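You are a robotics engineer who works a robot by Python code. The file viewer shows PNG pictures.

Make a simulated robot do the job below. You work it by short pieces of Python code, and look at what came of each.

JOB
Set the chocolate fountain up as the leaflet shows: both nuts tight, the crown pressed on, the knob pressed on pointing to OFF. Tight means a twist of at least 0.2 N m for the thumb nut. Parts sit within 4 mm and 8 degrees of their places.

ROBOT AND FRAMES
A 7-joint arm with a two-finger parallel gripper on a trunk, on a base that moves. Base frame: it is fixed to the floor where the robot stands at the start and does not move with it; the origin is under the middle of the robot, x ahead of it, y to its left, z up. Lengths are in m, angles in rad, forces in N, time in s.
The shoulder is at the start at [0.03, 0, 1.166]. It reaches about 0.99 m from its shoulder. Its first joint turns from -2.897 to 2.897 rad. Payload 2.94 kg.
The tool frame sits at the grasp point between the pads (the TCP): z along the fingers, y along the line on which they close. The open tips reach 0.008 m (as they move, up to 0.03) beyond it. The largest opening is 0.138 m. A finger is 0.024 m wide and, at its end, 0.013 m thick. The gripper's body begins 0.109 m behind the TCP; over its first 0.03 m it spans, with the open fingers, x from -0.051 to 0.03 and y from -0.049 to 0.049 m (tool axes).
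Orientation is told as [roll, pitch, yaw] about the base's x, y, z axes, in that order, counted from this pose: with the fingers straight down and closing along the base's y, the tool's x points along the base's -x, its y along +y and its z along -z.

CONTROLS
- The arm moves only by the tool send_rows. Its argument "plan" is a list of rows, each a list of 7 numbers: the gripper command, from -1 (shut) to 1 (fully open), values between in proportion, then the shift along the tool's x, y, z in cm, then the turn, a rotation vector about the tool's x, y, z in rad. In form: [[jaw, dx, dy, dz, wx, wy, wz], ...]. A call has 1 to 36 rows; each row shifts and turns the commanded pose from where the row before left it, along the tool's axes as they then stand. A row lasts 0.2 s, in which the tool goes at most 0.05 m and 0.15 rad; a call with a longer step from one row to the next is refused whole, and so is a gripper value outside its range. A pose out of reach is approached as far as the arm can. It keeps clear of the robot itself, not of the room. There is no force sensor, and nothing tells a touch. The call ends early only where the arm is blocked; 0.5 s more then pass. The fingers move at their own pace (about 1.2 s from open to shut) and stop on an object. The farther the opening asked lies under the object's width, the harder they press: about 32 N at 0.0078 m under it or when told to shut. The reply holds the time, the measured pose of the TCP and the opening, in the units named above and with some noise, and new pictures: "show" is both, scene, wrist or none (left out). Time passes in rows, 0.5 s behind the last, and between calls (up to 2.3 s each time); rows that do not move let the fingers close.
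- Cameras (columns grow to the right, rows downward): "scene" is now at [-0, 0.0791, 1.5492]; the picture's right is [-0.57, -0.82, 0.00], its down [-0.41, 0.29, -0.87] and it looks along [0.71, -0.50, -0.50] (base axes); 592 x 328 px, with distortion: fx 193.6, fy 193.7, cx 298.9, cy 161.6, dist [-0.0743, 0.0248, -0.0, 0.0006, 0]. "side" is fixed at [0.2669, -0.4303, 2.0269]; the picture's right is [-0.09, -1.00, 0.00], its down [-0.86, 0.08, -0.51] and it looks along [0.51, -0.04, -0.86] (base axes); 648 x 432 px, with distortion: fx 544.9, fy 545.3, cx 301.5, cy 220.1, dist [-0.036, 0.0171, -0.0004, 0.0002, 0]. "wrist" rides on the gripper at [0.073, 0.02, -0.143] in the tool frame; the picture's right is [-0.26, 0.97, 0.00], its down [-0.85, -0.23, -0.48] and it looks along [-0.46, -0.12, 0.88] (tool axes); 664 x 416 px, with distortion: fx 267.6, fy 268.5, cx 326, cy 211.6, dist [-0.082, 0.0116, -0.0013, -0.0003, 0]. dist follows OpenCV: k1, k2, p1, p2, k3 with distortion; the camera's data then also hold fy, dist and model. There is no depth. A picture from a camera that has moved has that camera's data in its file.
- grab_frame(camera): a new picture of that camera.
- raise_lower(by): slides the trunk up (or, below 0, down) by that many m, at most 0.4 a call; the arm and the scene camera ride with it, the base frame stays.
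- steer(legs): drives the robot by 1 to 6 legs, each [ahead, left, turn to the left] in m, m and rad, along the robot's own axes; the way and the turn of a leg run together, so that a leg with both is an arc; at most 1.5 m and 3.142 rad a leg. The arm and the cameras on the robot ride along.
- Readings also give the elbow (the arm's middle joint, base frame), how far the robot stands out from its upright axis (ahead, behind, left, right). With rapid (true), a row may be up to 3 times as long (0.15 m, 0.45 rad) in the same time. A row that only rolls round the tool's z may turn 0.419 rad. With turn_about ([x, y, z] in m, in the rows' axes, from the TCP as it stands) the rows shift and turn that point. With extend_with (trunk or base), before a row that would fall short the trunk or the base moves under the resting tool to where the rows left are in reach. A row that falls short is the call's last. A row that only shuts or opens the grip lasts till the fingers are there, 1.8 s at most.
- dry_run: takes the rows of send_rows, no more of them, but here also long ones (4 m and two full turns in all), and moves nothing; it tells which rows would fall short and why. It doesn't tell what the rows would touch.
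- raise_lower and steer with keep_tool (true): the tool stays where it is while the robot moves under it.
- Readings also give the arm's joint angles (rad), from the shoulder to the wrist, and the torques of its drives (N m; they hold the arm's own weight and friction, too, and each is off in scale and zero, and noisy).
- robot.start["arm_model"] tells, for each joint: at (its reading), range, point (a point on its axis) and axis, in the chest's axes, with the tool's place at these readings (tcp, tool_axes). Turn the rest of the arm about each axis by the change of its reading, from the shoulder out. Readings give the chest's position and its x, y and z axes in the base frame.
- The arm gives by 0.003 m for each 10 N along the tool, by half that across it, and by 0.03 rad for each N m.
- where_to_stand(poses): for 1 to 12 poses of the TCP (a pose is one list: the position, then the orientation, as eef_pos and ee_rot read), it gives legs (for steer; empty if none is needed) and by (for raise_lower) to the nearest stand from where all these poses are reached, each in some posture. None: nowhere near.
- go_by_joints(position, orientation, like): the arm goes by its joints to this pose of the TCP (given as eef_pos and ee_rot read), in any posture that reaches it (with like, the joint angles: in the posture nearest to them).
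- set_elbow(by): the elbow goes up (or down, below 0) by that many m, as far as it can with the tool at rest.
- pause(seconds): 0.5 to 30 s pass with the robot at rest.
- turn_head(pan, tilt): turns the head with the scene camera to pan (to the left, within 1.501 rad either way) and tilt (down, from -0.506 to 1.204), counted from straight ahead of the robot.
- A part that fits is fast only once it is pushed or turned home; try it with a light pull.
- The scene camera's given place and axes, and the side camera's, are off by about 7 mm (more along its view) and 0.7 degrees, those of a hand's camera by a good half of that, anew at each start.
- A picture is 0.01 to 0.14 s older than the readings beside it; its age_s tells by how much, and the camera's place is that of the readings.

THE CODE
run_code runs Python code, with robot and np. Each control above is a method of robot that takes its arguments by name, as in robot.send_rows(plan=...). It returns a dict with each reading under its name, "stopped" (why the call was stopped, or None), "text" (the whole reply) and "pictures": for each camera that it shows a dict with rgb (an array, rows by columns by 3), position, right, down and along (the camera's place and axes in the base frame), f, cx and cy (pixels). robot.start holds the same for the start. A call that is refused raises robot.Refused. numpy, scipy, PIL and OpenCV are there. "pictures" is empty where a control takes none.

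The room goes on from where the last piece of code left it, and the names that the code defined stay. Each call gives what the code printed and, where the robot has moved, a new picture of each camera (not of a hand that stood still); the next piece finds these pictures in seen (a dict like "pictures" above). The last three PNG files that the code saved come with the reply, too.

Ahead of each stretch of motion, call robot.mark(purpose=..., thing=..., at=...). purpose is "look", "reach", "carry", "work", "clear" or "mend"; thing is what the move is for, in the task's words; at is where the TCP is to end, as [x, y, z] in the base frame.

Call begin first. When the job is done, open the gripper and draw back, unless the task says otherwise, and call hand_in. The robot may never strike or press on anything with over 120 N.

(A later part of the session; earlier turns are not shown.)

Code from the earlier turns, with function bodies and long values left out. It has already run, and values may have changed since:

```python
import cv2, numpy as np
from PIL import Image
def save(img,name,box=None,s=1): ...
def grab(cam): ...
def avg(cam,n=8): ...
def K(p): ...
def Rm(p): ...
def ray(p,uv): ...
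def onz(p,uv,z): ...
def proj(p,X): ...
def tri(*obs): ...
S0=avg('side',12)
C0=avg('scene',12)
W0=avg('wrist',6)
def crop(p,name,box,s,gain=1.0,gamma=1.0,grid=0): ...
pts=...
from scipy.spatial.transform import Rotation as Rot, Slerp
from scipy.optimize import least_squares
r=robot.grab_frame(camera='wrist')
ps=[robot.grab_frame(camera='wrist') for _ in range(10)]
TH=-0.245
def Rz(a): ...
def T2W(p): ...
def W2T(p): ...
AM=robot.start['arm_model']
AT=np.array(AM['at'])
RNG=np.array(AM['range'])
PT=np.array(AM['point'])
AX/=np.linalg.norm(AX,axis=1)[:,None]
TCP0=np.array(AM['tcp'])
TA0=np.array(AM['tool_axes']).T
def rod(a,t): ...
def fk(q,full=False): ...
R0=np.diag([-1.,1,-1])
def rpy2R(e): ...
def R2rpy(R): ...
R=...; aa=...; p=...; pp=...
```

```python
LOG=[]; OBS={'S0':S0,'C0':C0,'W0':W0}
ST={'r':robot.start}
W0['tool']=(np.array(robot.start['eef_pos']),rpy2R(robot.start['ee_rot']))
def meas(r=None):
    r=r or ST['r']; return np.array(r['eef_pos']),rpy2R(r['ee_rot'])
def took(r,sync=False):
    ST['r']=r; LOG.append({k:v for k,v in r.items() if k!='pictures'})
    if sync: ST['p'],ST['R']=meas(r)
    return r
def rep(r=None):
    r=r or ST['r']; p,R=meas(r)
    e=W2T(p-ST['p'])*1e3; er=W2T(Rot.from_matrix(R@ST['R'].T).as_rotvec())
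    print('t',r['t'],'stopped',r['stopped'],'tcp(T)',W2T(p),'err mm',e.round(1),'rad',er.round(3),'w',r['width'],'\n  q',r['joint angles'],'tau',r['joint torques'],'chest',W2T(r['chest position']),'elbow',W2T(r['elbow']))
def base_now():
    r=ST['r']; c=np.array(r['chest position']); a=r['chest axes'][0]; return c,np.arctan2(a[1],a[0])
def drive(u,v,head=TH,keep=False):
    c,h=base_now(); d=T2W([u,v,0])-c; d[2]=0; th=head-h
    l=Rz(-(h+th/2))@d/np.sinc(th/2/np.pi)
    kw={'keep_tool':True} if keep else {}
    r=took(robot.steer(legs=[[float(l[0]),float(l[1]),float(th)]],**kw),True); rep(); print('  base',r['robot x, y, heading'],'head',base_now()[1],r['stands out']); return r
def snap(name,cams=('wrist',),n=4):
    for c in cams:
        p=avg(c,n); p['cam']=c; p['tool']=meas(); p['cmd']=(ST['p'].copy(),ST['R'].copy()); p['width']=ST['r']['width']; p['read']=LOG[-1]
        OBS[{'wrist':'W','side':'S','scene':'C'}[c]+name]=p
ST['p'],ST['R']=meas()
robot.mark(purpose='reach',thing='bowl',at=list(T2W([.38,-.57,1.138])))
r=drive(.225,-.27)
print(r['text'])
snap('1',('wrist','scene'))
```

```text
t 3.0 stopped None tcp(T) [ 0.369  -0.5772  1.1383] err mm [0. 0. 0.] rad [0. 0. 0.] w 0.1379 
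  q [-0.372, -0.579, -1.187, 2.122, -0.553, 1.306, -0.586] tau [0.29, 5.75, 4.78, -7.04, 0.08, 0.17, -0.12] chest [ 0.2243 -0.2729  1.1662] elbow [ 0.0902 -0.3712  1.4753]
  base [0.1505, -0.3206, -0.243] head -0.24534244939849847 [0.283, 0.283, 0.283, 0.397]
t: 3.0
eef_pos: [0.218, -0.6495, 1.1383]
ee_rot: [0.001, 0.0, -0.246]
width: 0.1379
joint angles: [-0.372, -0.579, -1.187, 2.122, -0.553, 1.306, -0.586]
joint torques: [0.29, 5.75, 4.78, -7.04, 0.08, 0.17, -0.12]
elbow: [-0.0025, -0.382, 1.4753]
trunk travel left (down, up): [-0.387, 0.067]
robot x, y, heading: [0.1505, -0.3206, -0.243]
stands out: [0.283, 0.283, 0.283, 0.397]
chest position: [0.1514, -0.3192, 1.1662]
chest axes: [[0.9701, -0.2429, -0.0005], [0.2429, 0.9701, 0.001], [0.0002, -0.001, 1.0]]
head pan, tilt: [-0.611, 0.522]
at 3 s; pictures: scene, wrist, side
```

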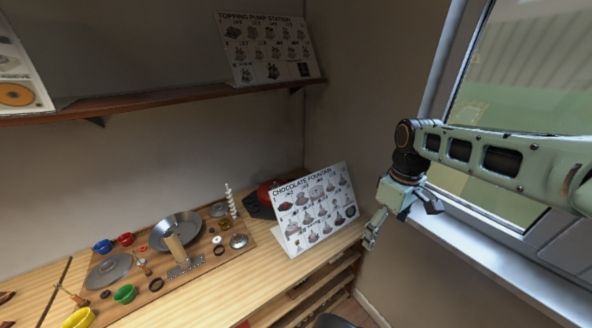

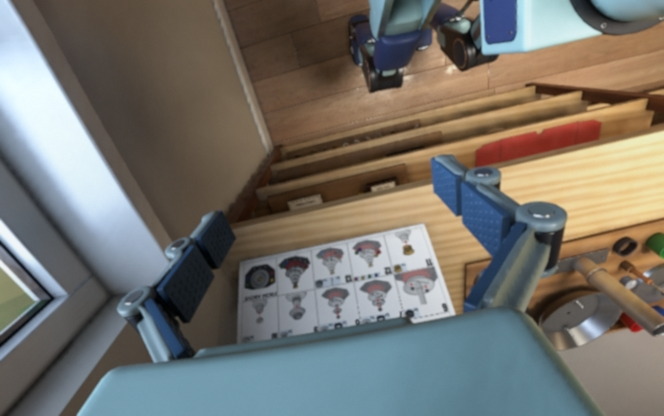

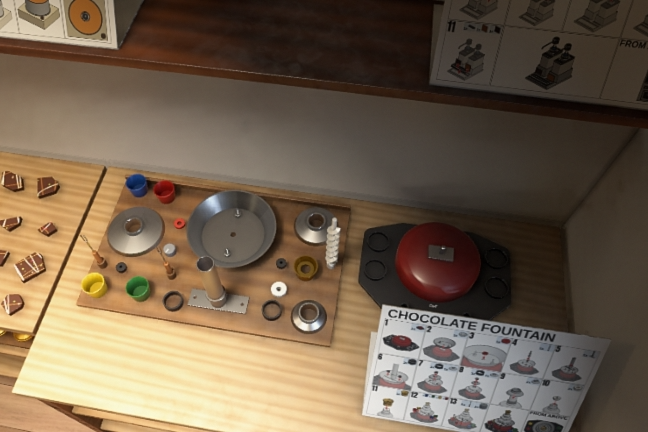

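```python
def Ry(a): return Rot.from_euler('y',a).as_matrix()
D=np.pi/180
def ori(az,tilt,roll=0):  # table frame, degrees
    return Rz(az*D)@Ry(-tilt*D)@R0@Rz(roll*D)
RT=Rz(TH)
def cur(): return W2T(ST['p']),RT.T@ST['R']
def jawof(w): return float(np.clip(2*w/0.138-1,-1,1))
ST['jaw']=1.0
def path(wps,v=.04,w=.11,blend=.04,start=None,jaw0=None,ease=True):
    """wps: list of (p,R,jaw[,v]) in table frame -> list of (p,R,jaw), one for each row"""
    p0,R0_=start if start is not None else cur(); j0=ST['jaw'] if jaw0 is None else jaw0
    P=[np.array(p0,float)];Rs=[R0_];J=[j0];T=[0]
    for wp in wps:
        p=P[-1] if wp[0] is None else np.array(wp[0],float); R=Rs[-1] if wp[1] is None else wp[1]; j=J[-1] if len(wp)<3 or wp[2] is None else wp[2]
        vv=wp[3] if len(wp)>3 else v
        d=max(np.linalg.norm(p-P[-1])/vv,np.linalg.norm(Rot.from_matrix(Rs[-1].T@R).as_rotvec())/(w*min(1,vv/.015)),1e-3)
        P.append(p);Rs.append(R);J.append(j);T.append(T[-1]+d)
    T=np.array(T);P=np.array(P)
    sl=Slerp(T,Rot.from_matrix(np.array(Rs)))
    h=0.9 if ease else 0.0   # half window, in rows: eases the ends and rounds the corners
    n=int(np.ceil(T[-1]+2*h-1e-6)); out=[]
    for k in range(1,n+1):
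        t=k*(T[-1]+2*h)/n-h
        ts=np.clip(t+np.linspace(-h,h,9),0,T[-1])
        out.append((np.array([np.interp(ts,T,P[:,i]).mean() for i in range(3)]),sl(ts).mean().as_matrix(),float(np.interp(np.clip(t+h,0,T[-1]),T,J))))
    return out
def torows(pa,start=None):
    p,R=start if start is not None else cur(); rows=[]
    for q,Q,j in pa:
        rows.append([j]+list(R.T@(q-p)*100)+list(Rot.from_matrix(R.T@Q).as_rotvec())); p,R=q,Q
    return [[float(x) for x in r] for r in rows]
def run(pa,show='none',quiet=False,**kw):
    for i in range(0,len(pa),36):
        ch=pa[i:i+36]; r=robot.send_rows(plan=torows(ch),show=show,**kw); took(r)
        ST['p']=T2W(ch[-1][0]);ST['R']=RT@ch[-1][1];ST['jaw']=ch[-1][2]
        if r['stopped']:
            rep(); print(r['text']); ST['p'],ST['R']=meas(); return r
    if not quiet: rep()
    return r
def dry(pa):
    k=max(1,int(np.ceil(len(pa)/36))); sub=pa[::-1][::k][::-1]
    return robot.dry_run(plan=torows(sub))['text']
def mark(purpose,thing,p): robot.mark(purpose=purpose,thing=thing,at=[float(x) for x in T2W(p)])
# nominal wrist camera in the tool frame
pt,Rt=W0['tool']; CAMP=Rt.T@(W0['position']-pt); CAMR=Rt.T@Rm(W0); print(CAMP,CAMR.T)
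pt,Rt=OBS['W1']['tool']; print(Rt.T@(OBS['W1']['position']-pt),(Rt.T@Rm(OBS['W1'])).T)
def vcam(p,R):
    c=dict(W0); c['position']=T2W(p+R@CAMP); M=RT@R@CAMR; c['right'],c['down'],c['along']=M.T; return c
print(W2T(onz(S0,(610,339),1.091)))
LF=np.array([[.622,-.434,.834],[.767,-.431,1.091],[.767,-.85,1.091],[.622,-.85,.834]])
for p,R in [((.58,-.66,1.03),ori(0,35,-15)),((.60,-.65,1.05),ori(0,40,15)),((.60,-.65,1.05),ori(0,40,-15)),((.60,-.65,1.05),ori(0,40,0))]:
    c=vcam(np.array(p),R); print(W2T(c['position']),proj(c,T2W(LF)).round().tolist())
crop(OBS['W1'],'a.png',(230,210,470,350),6)
```

```text
[ 0.0723  0.0188 -0.143 ] [[-0.2599  0.9656  0.0004]
 [-0.8489 -0.2283 -0.4767]
 [-0.4603 -0.1242  0.879 ]]
[ 0.073   0.0186 -0.1425] [[-0.2622  0.965  -0.0002]
 [-0.8492 -0.2308 -0.475 ]
 [-0.4585 -0.1243  0.88  ]]
[ 0.7553 -0.8486  1.091 ]
[ 0.4368 -0.6605  1.1043] [[524.0, 72.0], [518.0, 325.0], [166.0, 327.0], [158.0, 70.0]]
[ 0.4583 -0.6131  1.1178] [[464.0, -92.0], [600.0, 193.0], [253.0, 340.0], [138.0, 136.0]]
[ 0.4508 -0.6505  1.1116] [[530.0, 27.0], [512.0, 293.0], [157.0, 294.0], [137.0, 26.0]]
[ 0.4527 -0.6312  1.1131] [[507.0, -36.0], [558.0, 250.0], [204.0, 322.0], [130.0, 83.0]]
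at 3 s; pictures: a.png
```

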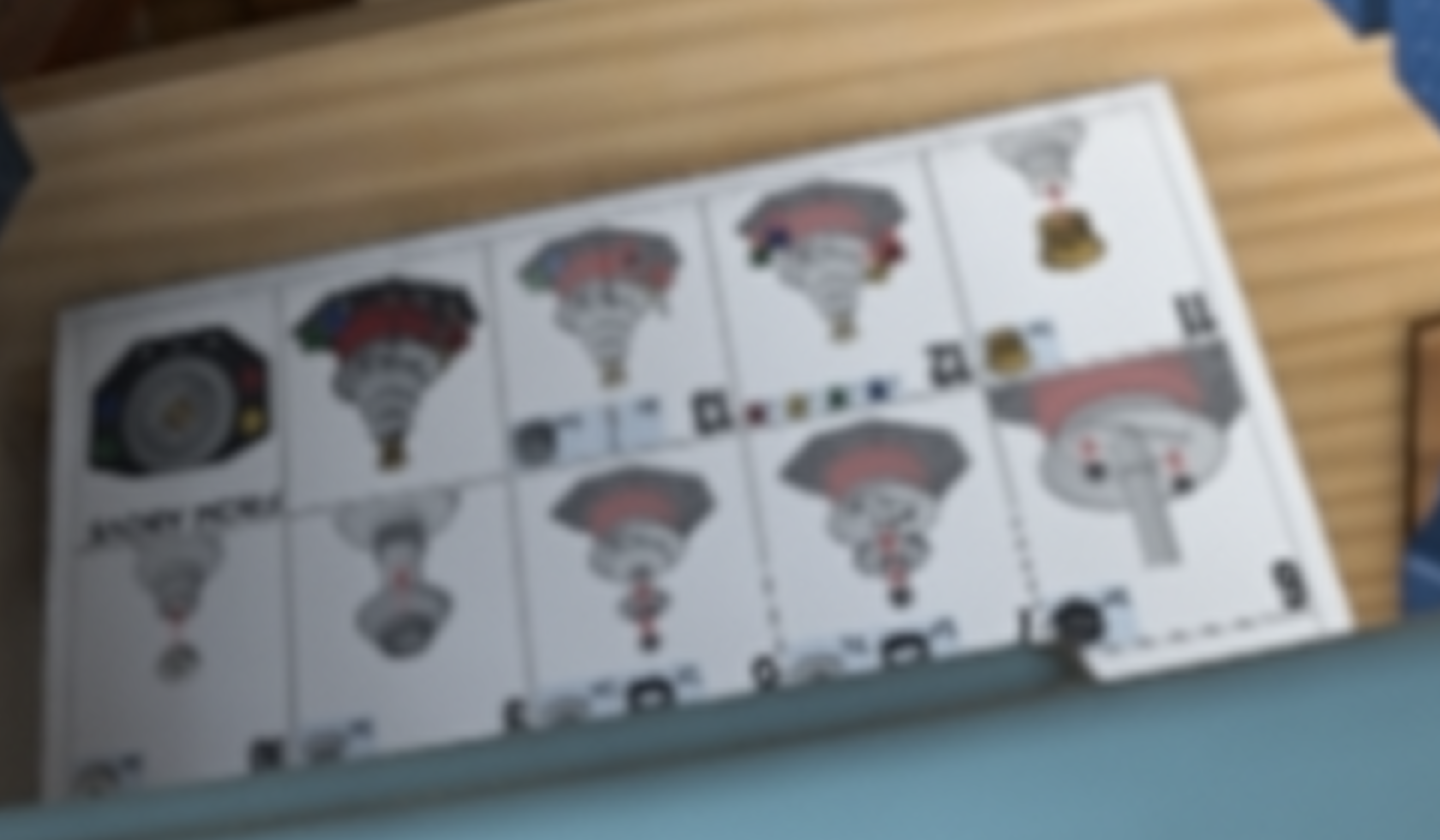

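```python
tp=np.array([.61,-.645,1.025])
pa=path([(tp,ori(0,38,-15),1)])
print(len(pa),dry(pa))
mark('look','leaflet',tp)
r=run(pa)
snap('2',('wrist','side'),n=8)
w=OBS['W2']
im=crop(w,None,(110,0,560,330),3.5)[::-1,::-1]; Image.fromarray(im).save('a.png')
```

```text
9 every row is in reach
t 5.8 stopped None tcp(T) [ 0.6094 -0.6442  1.0252] err mm [-0.6  0.8  0.2] rad [-0.001  0.003 -0.004] w 0.1379 
  q [-1.038, -0.941, -1.775, 2.066, -0.787, 0.499, -0.675] tau [0.76, 12.56, 8.41, -4.55, 0.27, -0.91, -0.12] chest [ 0.2234 -0.2712  1.1663] elbow [ 0.1325 -0.5439  1.3719]
at 6 s; pictures: scene, wrist, side, a.png
```

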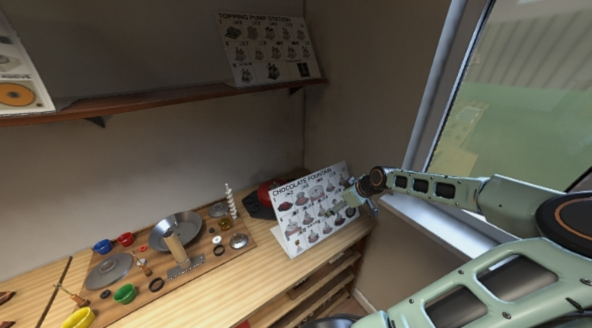

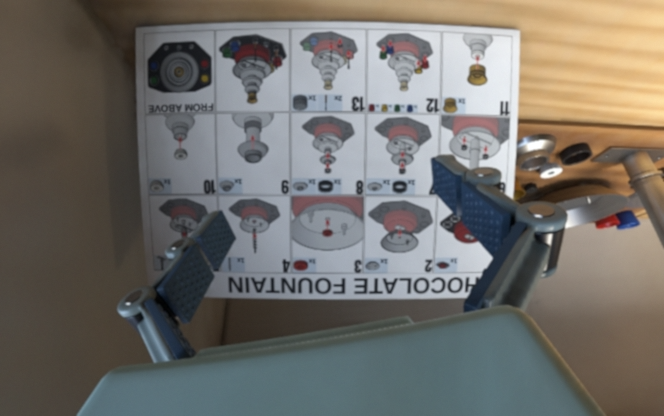

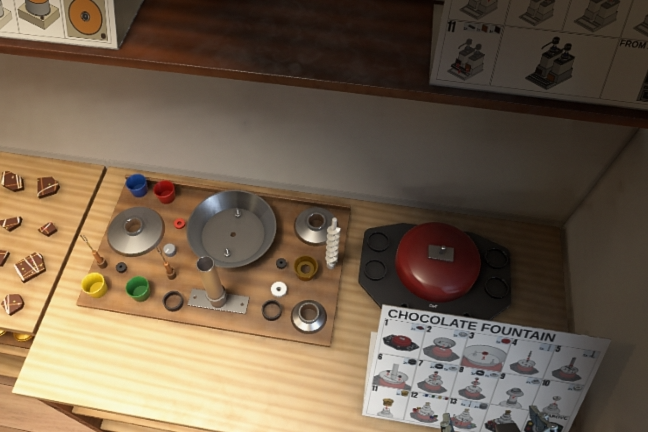

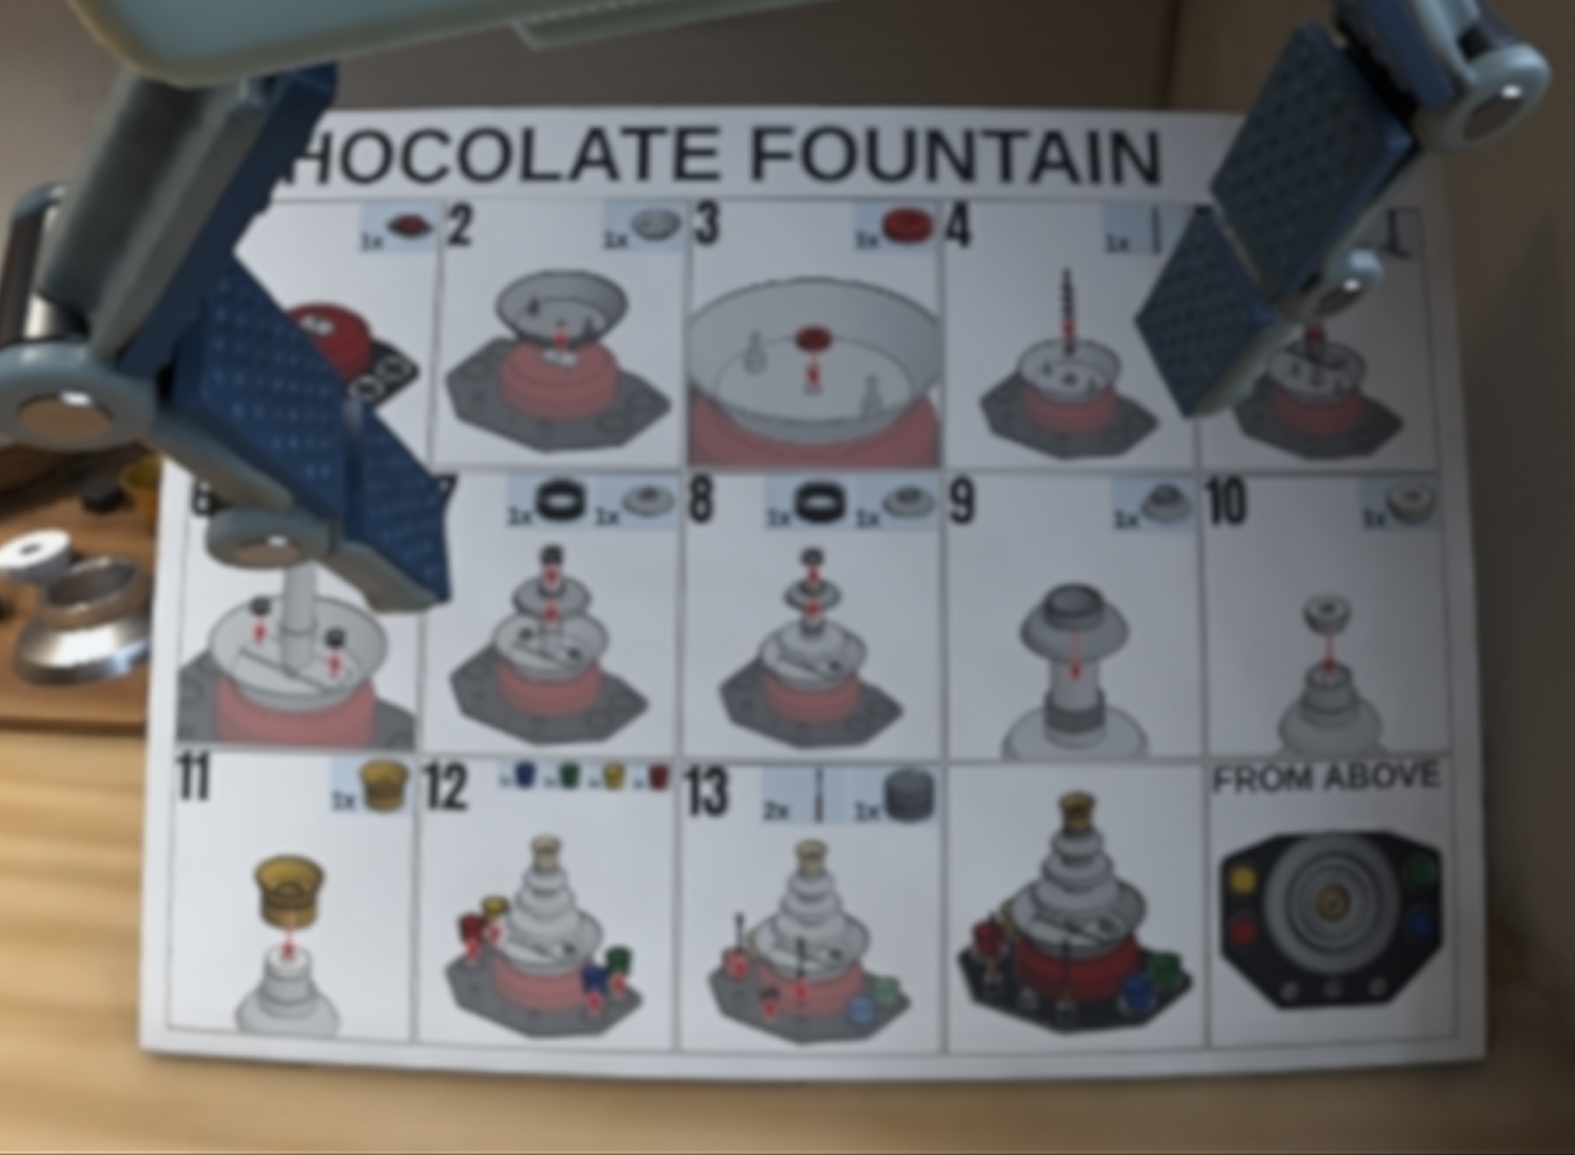

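```python
def sharp(p,sig=1.1,k=.004):
    img=p['rgbf']; H,W=img.shape[:2]
    im=cv2.copyMakeBorder(img,16,16,16,16,cv2.BORDER_REFLECT)
    fy=np.fft.fftfreq(im.shape[0])[:,None];fx=np.fft.fftfreq(im.shape[1])[None,:]
    G=np.exp(-2*np.pi**2*sig**2*(fx**2+fy**2)); F=G/(G**2+k)*(1+k)
    o=np.real(np.fft.ifft2(np.fft.fft2(im,axes=(0,1))*F[:,:,None],axes=(0,1)))[16:-16,16:-16]
    q=dict(p); q['rgbf']=o.astype(np.float32); return q
snap('2',('wrist',),n=24)
w=sharp(OBS['W2'])
Image.fromarray(crop(w,None,(140,25,370,118),7,gain=1.3,gamma=.7)[::-1,::-1]).save('a.png')
Image.fromarray(crop(w,None,(290,25,520,200),7,gain=1.2,gamma=.9)[::-1,::-1]).save('b.png')
Image.fromarray(crop(w,None,(140,108,370,280),7,gain=1.3,gamma=.9)[::-1,::-1]).save('c.png')
for n in ['W2']:
    pt,Rt=OBS[n]['tool']; print(Rt.T@(OBS[n]['position']-pt),(Rt.T@Rm(OBS[n])).T)
```

```text
[ 0.0729  0.0197 -0.1418] [[-0.2623  0.965   0.0015]
 [-0.849  -0.23   -0.4757]
 [-0.4587 -0.1261  0.8796]]
at 6 s; pictures: a.png, b.png, c.png
```

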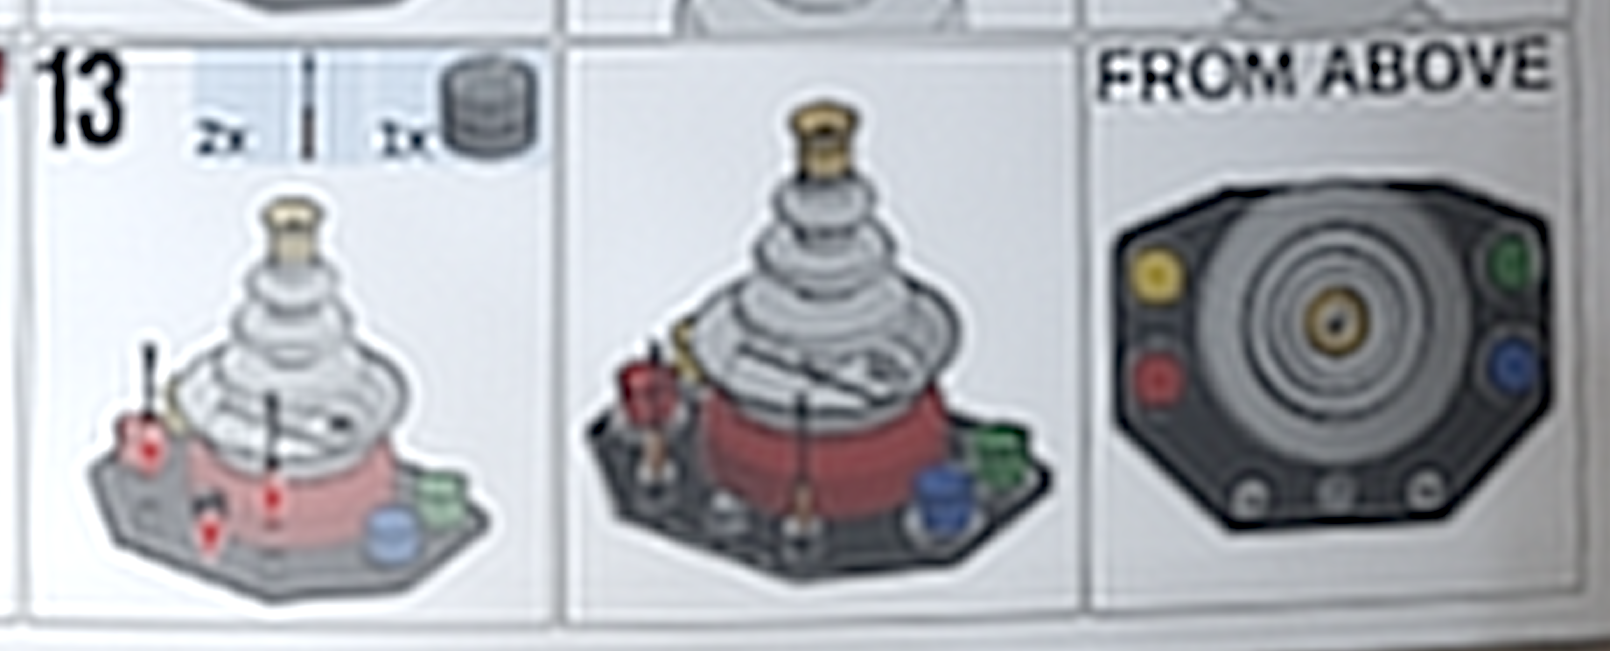

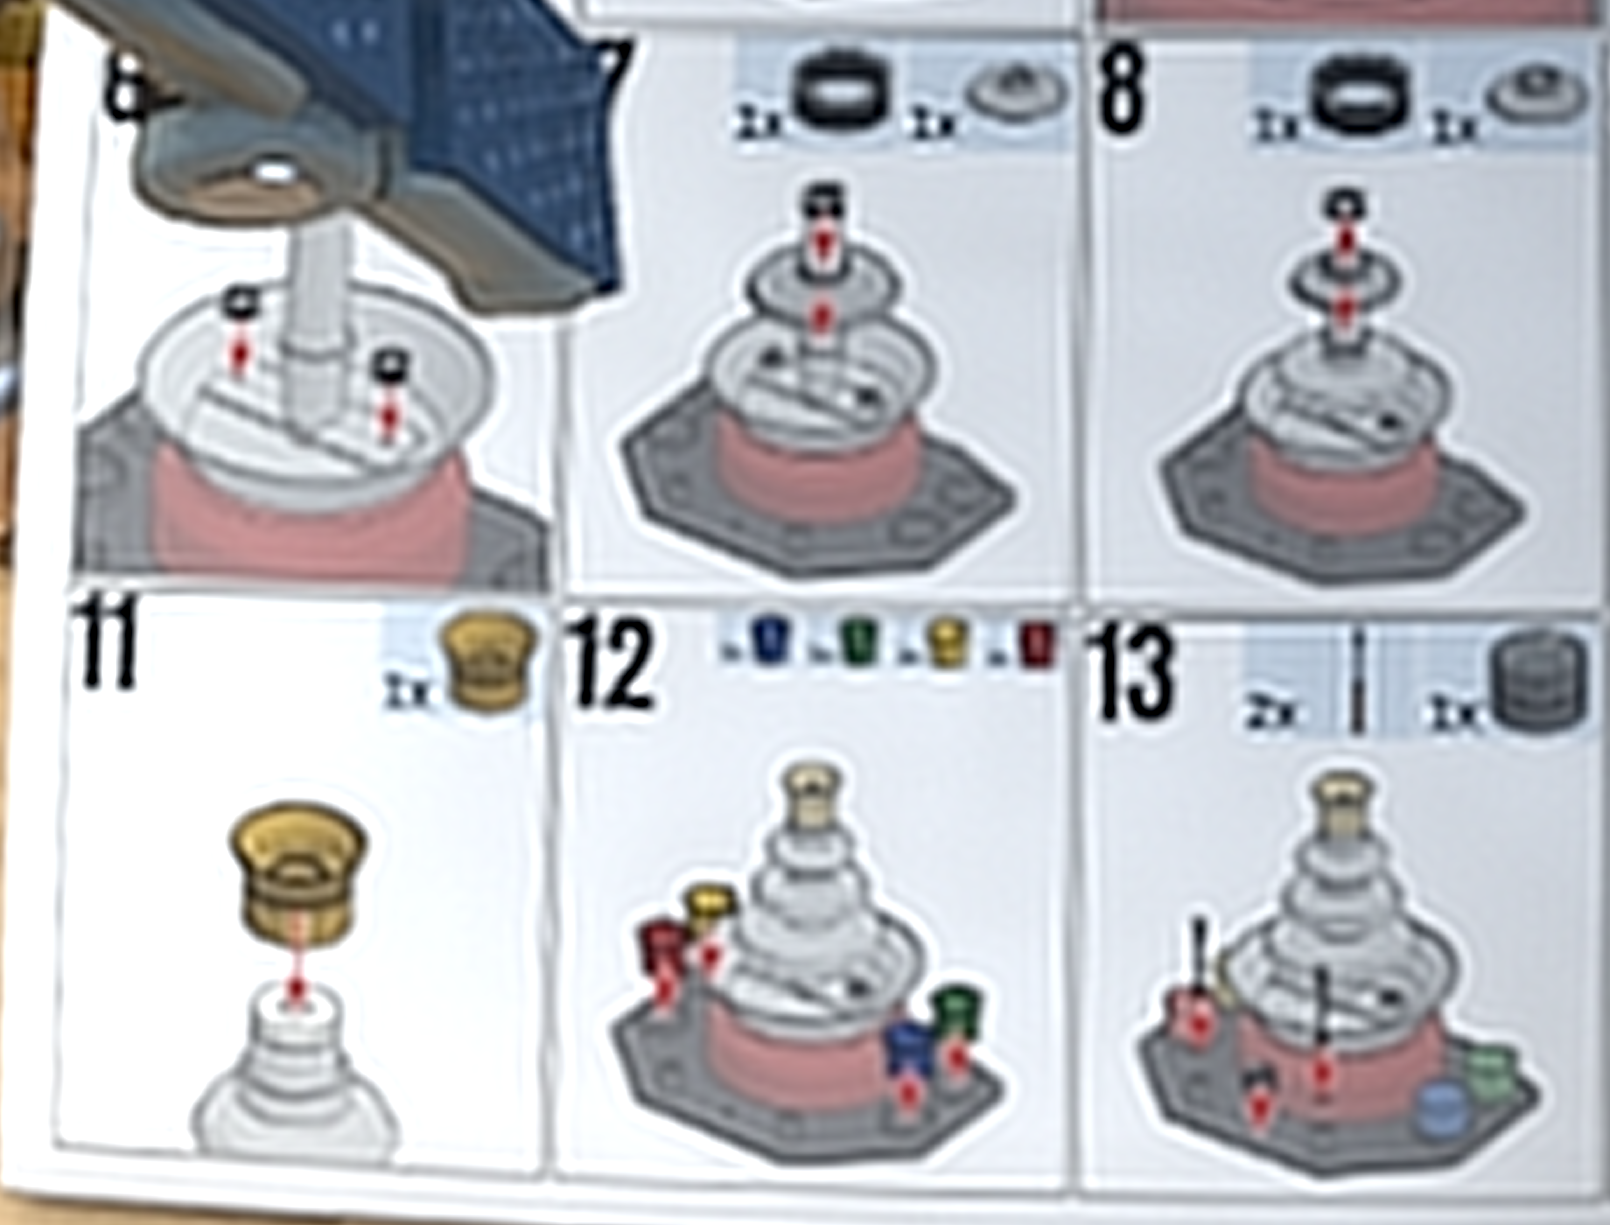

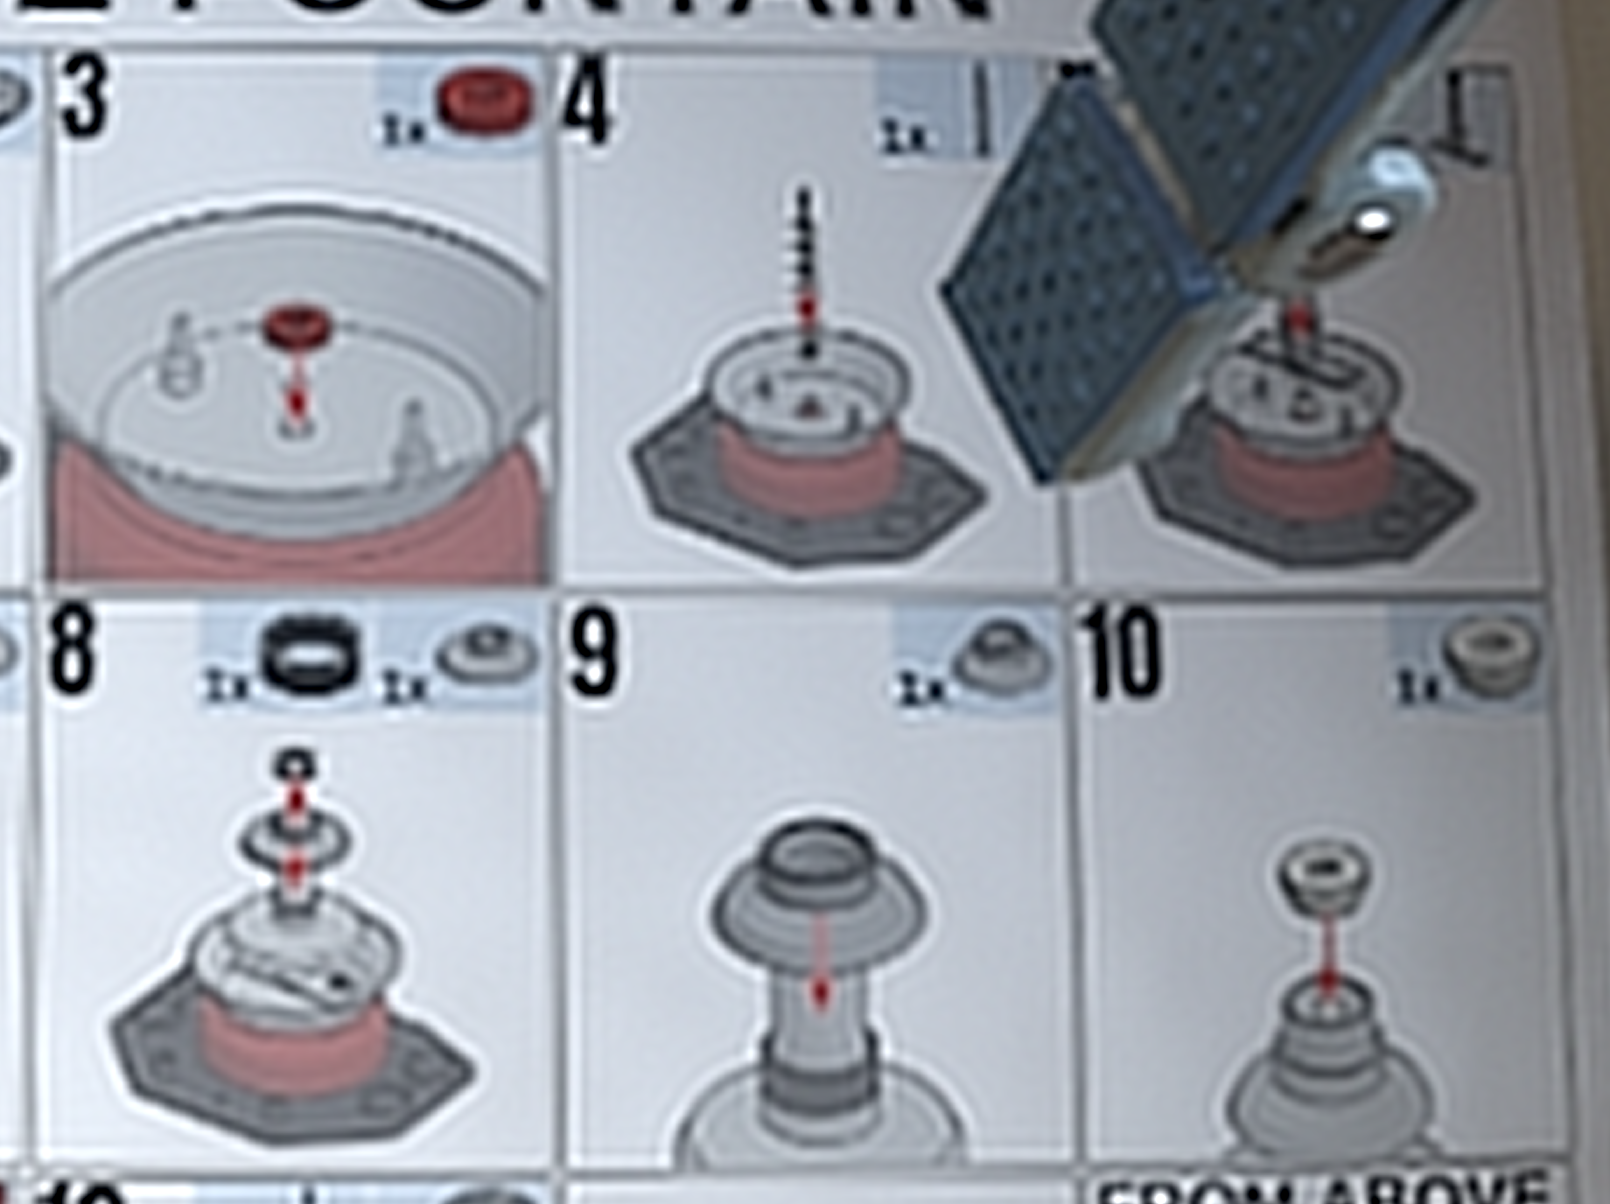

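```python
w=sharp(OBS['W1'],k=.01)
crop(w,'a.png',(420,140,580,320),7,gain=1.3,gamma=.7,grid=10)
crop(w,'b.png',(110,195,250,370),7,gain=1.3,gamma=.7,grid=10)
crop(OBS['C1'],'c.png',(340,110,460,260),8,gain=1.1,gamma=.8,grid=10)
```

```text
at 6 s; pictures: a.png, b.png, c.png
```

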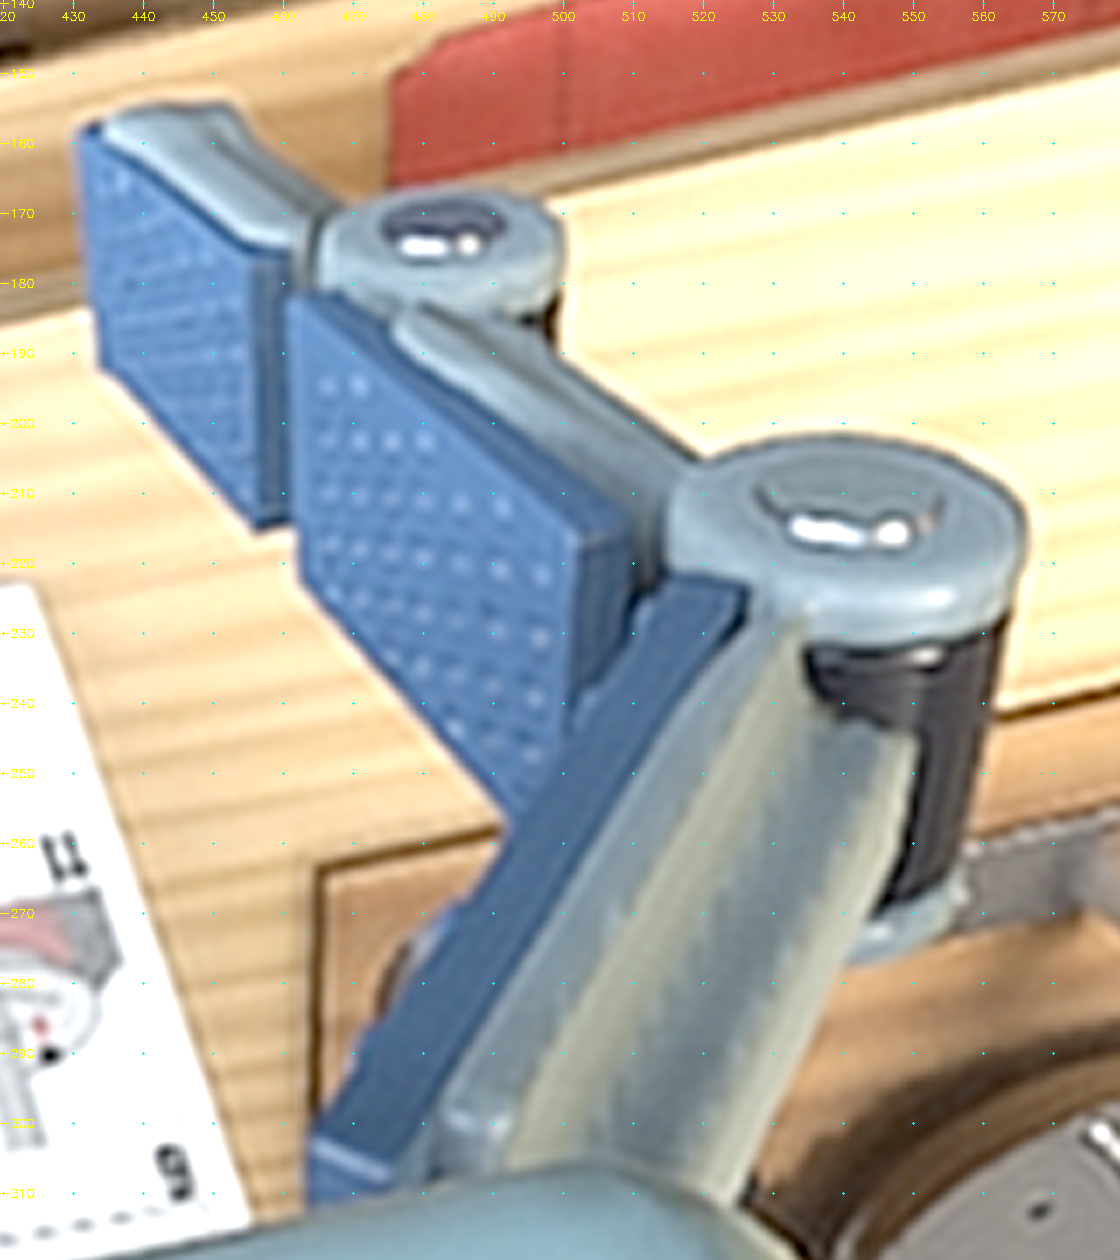

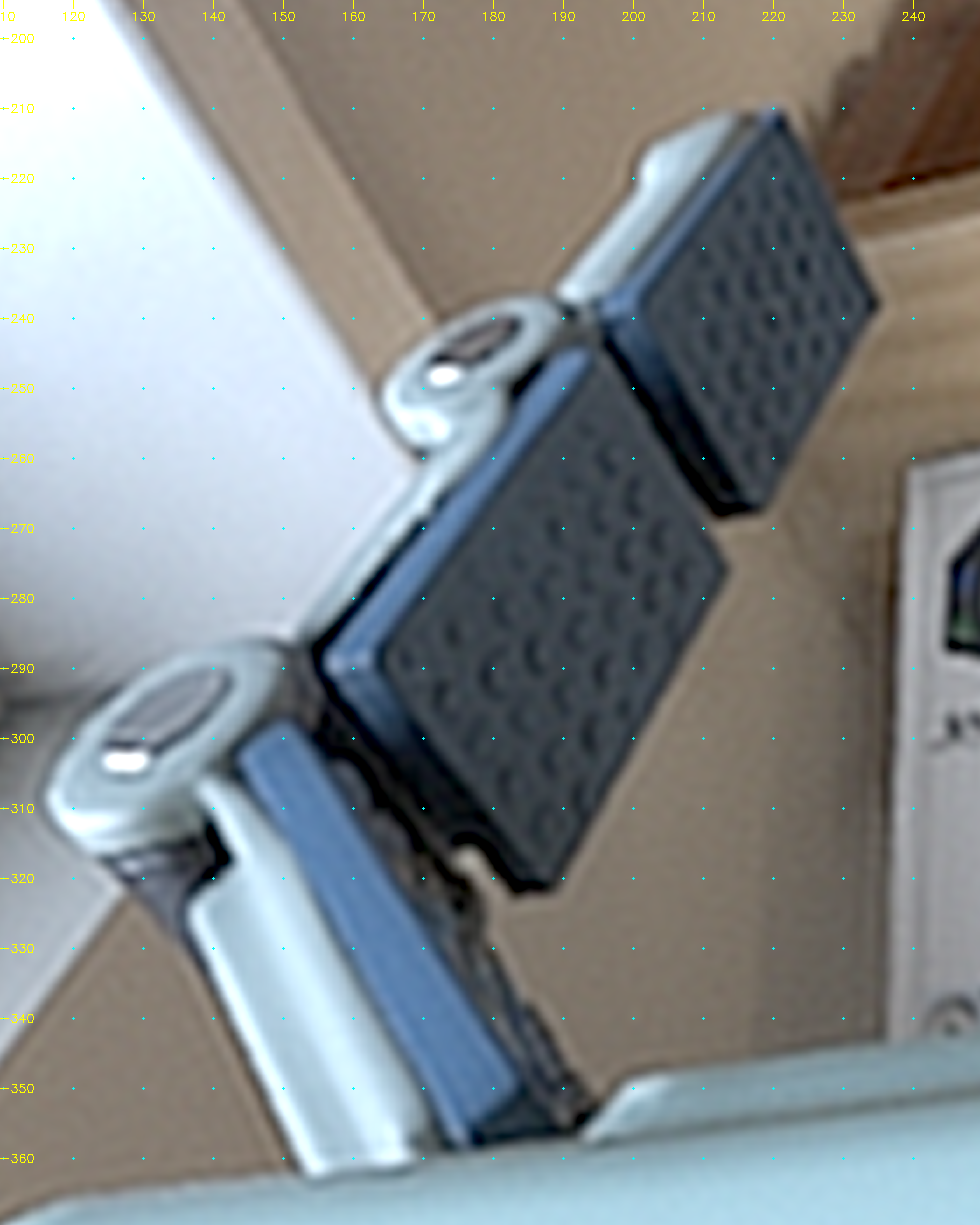

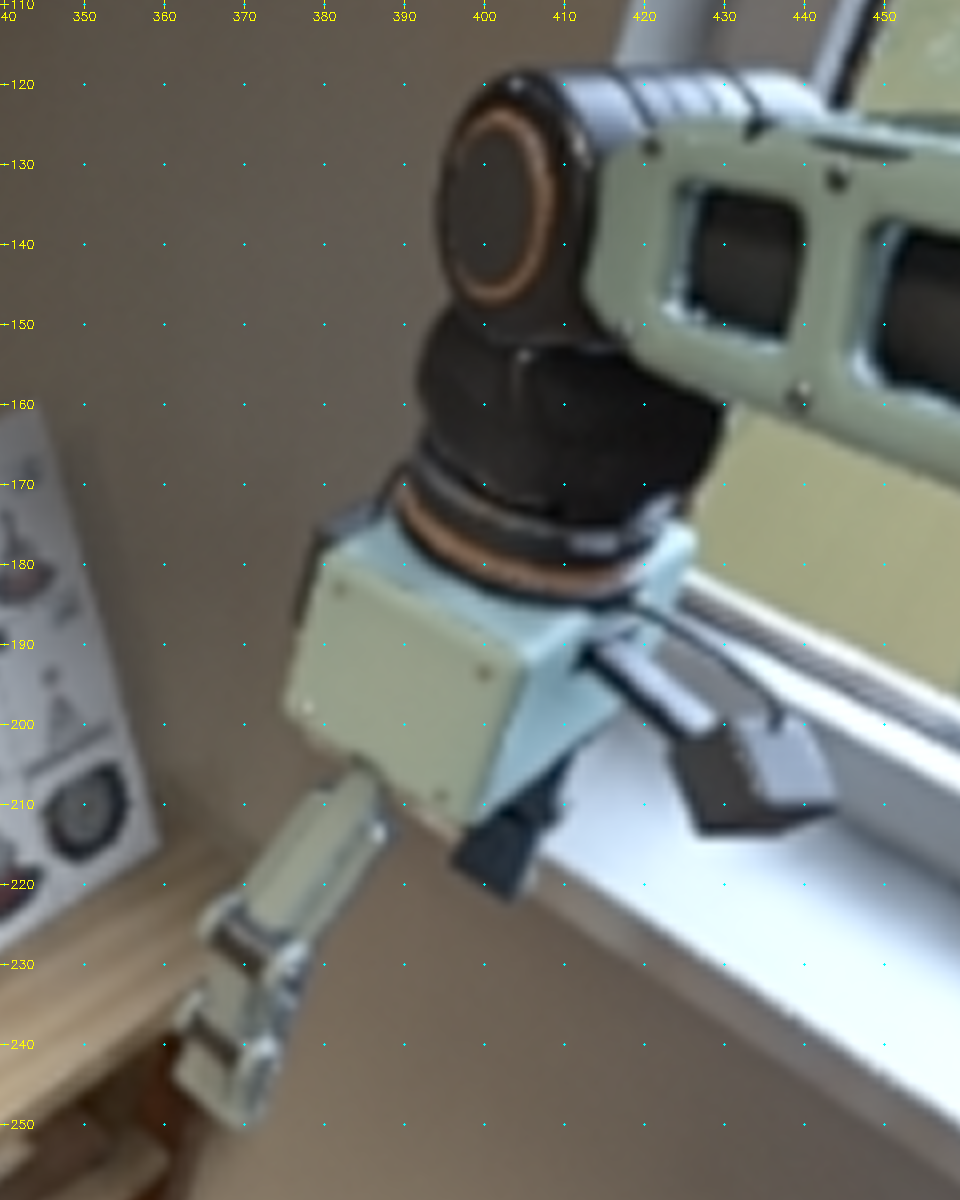

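```python
CAMP=np.array([.073,.0195,-.1425])
Ms=[Rot.from_matrix(OBS[n]['tool'][1].T@Rm(OBS[n])) for n in ['W0','W1','W2']]
CAMR=Rot.concatenate(Ms).mean().as_matrix()
def tcam(dp=np.zeros(3),dr=np.zeros(3)):
    c={k:W0[k] for k in ['f','fy','cx','cy','dist']}; c['position']=CAMP+dp; c['right'],c['down'],c['along']=(CAMR@Rot.from_rotvec(dr).as_matrix()).T; return c
PADS=[(1,1,0,(430.5,158.3)),(1,-1,0,(433.8,191.8)),(1,1,1,(455.3,176.2)),(1,-1,1,(456.2,215.2)),(1,1,2,(460.5,182.5)),(1,-1,2,(462.2,222)),(1,1,3,(501.8,217)),
(-1,1,0,(221,211)),(-1,-1,0,(235,237.8)),(-1,1,1,(201,238.3)),(-1,-1,1,(217.8,268.3)),(-1,1,2,(194.3,244.5)),(-1,-1,2,(213.7,276)),(-1,1,3,(164,289)),(-1,-1,3,(188.7,322))]
def padres(c,zs,hw=.012,hy=.06895):
    X=np.array([[sx*hw,sy*hy,zs[k]] for sy,sx,k,_ in PADS]); return (proj(c,X)-np.array([a[3] for a in PADS])).ravel()
def f(x): return np.r_[padres(tcam(x[:3],x[3:6]),x[6:10],x[10])/.4,x[:3]/.004,x[3:6]/.007,(x[6]-.008)/.0005,(x[10]-.012)/.0005]
s=least_squares(f,np.r_[np.zeros(6),.008,-.02,-.025,-.055,.012]); print(s.x,np.sqrt(np.diag(np.linalg.inv(s.jac.T@s.jac)))); print(s.fun[:30].round(1)*.4)
print(padres(tcam(),s.x[6:10]).round(1))
```

```text
[-0.002  -0.0008 -0.0051  0.0149  0.0049 -0.0046  0.0081 -0.0249 -0.0319 -0.065   0.011 ] [0.0003 0.0005 0.0006 0.0026 0.0027 0.0009 0.0005 0.0006 0.0006 0.0006 0.0001]
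[ 1.   -0.08  0.52 -0.92 -0.52  1.2   0.08  0.24  0.52  0.12 -0.08 -0.04 -0.96 -0.76 -0.16 -0.6  -0.68 -0.2  -0.32 -0.6   0.16 -0.2   1.12  0.4
  0.04 -0.   -0.44 -0.08  0.16  1.28]
[ 4.3 -0.2  3.9  2.4  3.9  2.7  4.3  5.6  5.3  2.1  4.4  6.   6.3  4.6 -1.8  1.3 -0.5  4.1 -2.7  3.   0.2  5.9 -1.5  4.5  0.1  6.6 -4.2  7.1  0.1
 10.8]
at 6 s; pictures: none, as the robot has not moved
```

```python
def cylpts(c,r0,r1,z0,z1,st=.006):
    o=[]
    for t in np.linspace(0,1,max(2,int(np.hypot(z1-z0,r1-r0)/st)+1)):
        r=r0+(r1-r0)*t; a=np.linspace(0,2*np.pi,max(3,int(2*np.pi*r/st)),endpoint=False)
        o.append(np.c_[c[0]+r*np.cos(a),c[1]+r*np.sin(a),np.full(len(a),z0+(z1-z0)*t)])
    return np.vstack(o)
def quadpts(a,b,c,st=.01):
    a,b,c=map(np.array,(a,b,c)); s=np.linspace(0,1,int(np.linalg.norm(b-a)/st)+2); t=np.linspace(0,1,int(np.linalg.norm(c-a)/st)+2)
    return (a+s[:,None,None]*(b-a)+t[None,:,None]*(c-a)).reshape(-1,3)
def tipz(w): return .008+.022*(1-((w/2-.022)/.047)**2) if w/2>.022 else .03
def hand_boxes(w):
    t=tipz(w); B=[]
    for s in (1,-1):
        ys=lambda a,b:(min(s*a,s*b),max(s*a,s*b))
        B.append(('tip',(-.012,.012),ys(w/2,w/2+.013),(t-.028,t)))
        B.append(('fing',(-.015,.015),ys(w/2,w/2+.021),(t-.088,t-.028)))
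        for k in np.linspace(0,1,4):
            y=(w/2+.011)*(1-k)+.032*k; z=(t-.08)*(1-k)-.112*k
            B.append(('link',(-.015,.015),ys(y-.011,y+.011),(z-.01,z+.01)))
    B.append(('body',(-.052,.032),(-.05,.05),(-.175,-.109)))
    B.append(('cam',(.03,.102),(-.003,.043),(-.18,-.13)))
    return B
def ik(p,R,c,h,q0,elb=None):
    Rc=Rz(h); pl=Rc.T@(T2W(p)-c); Rl=Rc.T@RT@R; q=np.array(q0,float)
    for it in range(60):
        pp,RR,P,A=fk(q,True); e=np.r_[pl-pp,Rot.from_matrix(Rl@RR.T).as_rotvec()*.3]
        if np.linalg.norm(e)<2e-4: break
        J=np.vstack([np.cross(A,pp-P).T,A.T*.3]); dq=J.T@np.linalg.solve(J@J.T+1e-4*np.eye(6),e)
        q=np.clip(q+dq*min(1,.2/np.abs(dq).max()),RNG[:,0],RNG[:,1])
    return q,np.linalg.norm(e),W2T(P@Rc.T+c)
def segdist(X,a,b):
    d=b-a; t=np.clip((X-a)@d/(d@d),0,1); return np.linalg.norm(X-a-t[:,None]*d,axis=1)
WORLD={}
def clear1(p,R,w,P=None,skip=(),held=None):
    out={}
    for name,X in WORLD.items():
        if name in skip: continue
        X=X[np.linalg.norm(X-p,axis=1)<.8]
        if not len(X): continue
        L=(X-p)@R; best=(9,'')
        Ln=L[np.linalg.norm(L-[0,0,-.07],axis=1)<.26]
        if len(Ln):
            for bn,bx,by,bz in hand_boxes(w):
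                lo=np.array([bx[0],by[0],bz[0]]);hi=np.array([bx[1],by[1],bz[1]]); q=np.maximum(lo-Ln,Ln-hi)
                d=(np.linalg.norm(np.maximum(q,0),axis=1)+np.minimum(q.max(1),0)).min(); best=min(best,(d,bn))
        best=min(best,(segdist(L,np.array([0,0,-.215]),np.array([0,0,-.272])).min()-.052,'wrist'))
        if P is not None:
            best=min(best,(segdist(X,P[5],P[3]).min()-.045,'forearm'),(segdist(X,P[1],P[3]).min()-.065,'upper'))
        if held is not None:
            Ln=L[np.linalg.norm(L,axis=1)<.35]
            if len(Ln): best=min(best,(held.query(Ln)[0].min(),'held'))
        out[name]=best
    return out
from scipy.spatial import cKDTree
def check(pa,skip=(),thr=.035,base=None,q0=None,w=None,held=None,showq=True):
    c,h=base or base_now(); q=np.array(ST['r']['joint angles']) if q0 is None else q0; worst={}; em=0; rm=0
    if held is not None: held=cKDTree(held)
    for i,(p,R,j) in enumerate(pa):
        q,e,P=ik(p,R,c,h,q); em=max(em,e); rm=max(rm,np.linalg.norm(P[5]-P[1]))
        for k,v in clear1(p,R,(j+1)/2*.138 if w is None else w,P,skip,held).items():
            if k not in worst or v[0]<worst[k][0]: worst[k]=(v[0],v[1],i)
    print('rows',len(pa),'ik err %.4f reach %.3f'%(em,rm),'q',q.round(2),{k:(round(v[0]*1e3),v[1],v[2]) for k,v in sorted(worst.items(),key=lambda a:a[1][0]) if v[0]<thr})
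    return q
ZT=.83
WORLD['leaflet']=np.vstack([quadpts(LF[0],LF[1],LF[3]),quadpts(LF[0],(.80,-.434,ZT),LF[3])])
WORLD['table']=quadpts((.53,.33,ZT),(1.17,.33,ZT),(.53,-.9,ZT),.015)
WORLD['shelf']=quadpts((.96,.6,1.40),(1.17,.6,1.40),(.96,-.9,1.40),.02)
WORLD['back']=quadpts((1.19,.6,.83),(1.19,.6,1.5),(1.19,-.9,.83),.02)
WORLD['right']=quadpts((-.2,-.88,.8),(1.2,-.88,.8),(-.2,-.88,1.7),.025)
WORLD['tube']=cylpts((.82,-.074),.02,.02,ZT,1.04)
WORLD['auger']=cylpts((.955,-.32),.016,.016,ZT,1.06)
WORLD['base']=cylpts((1.009,-.572),.1,.1,ZT,.90)
A1=(np.array([.80,-.56,1.165]),ori(-10,15,0),1); A2=(np.array([.93,-.50,1.04]),ori(-30,20,0),1)
pa1=path([((.66,-.60,1.16),ori(-5,28,-8),1),A1]); q=check(pa1); print(dry(pa1))
pa2=path([((.88,-.52,1.14),ori(-22,18,0),1),A2],start=A1[:2]); q=check(pa2,q0=q)
for A in (A1,A2): c=vcam(*A[:2]); print(W2T(c['position']),proj(c,T2W([[1.009,-.572,.91],[.88,-.572,.85],[1,-.42,.84],[1,-.72,.84]])).round())
print(W2T(onz(OBS['C1'],[(357.5,276)],.83)),W2T(onz(S0,[(565,222)],.83)))
```

```text
rows 10 ik err 0.0002 reach 0.610 q [-2.   -0.71 -2.06  1.28 -0.63  1.23  0.05] {}
every row is in reach
rows 7 ik err 0.0002 reach 0.636 q [-2.45 -0.94 -2.35  1.13 -0.85  1.02  0.65] {}
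[ 0.6976 -0.5221  1.2838] [[359. 192.]
 [327. 116.]
 [427. 136.]
 [287. 194.]]
[ 0.8381 -0.4244  1.1489] [[320. 191.]
 [235.  99.]
 [403.  71.]
 [250. 209.]]
[ 0.4234 -0.5998  0.83  ] [ 1.1668 -0.911   0.83  ]
at 6 s; pictures: scene, wrist, side
```

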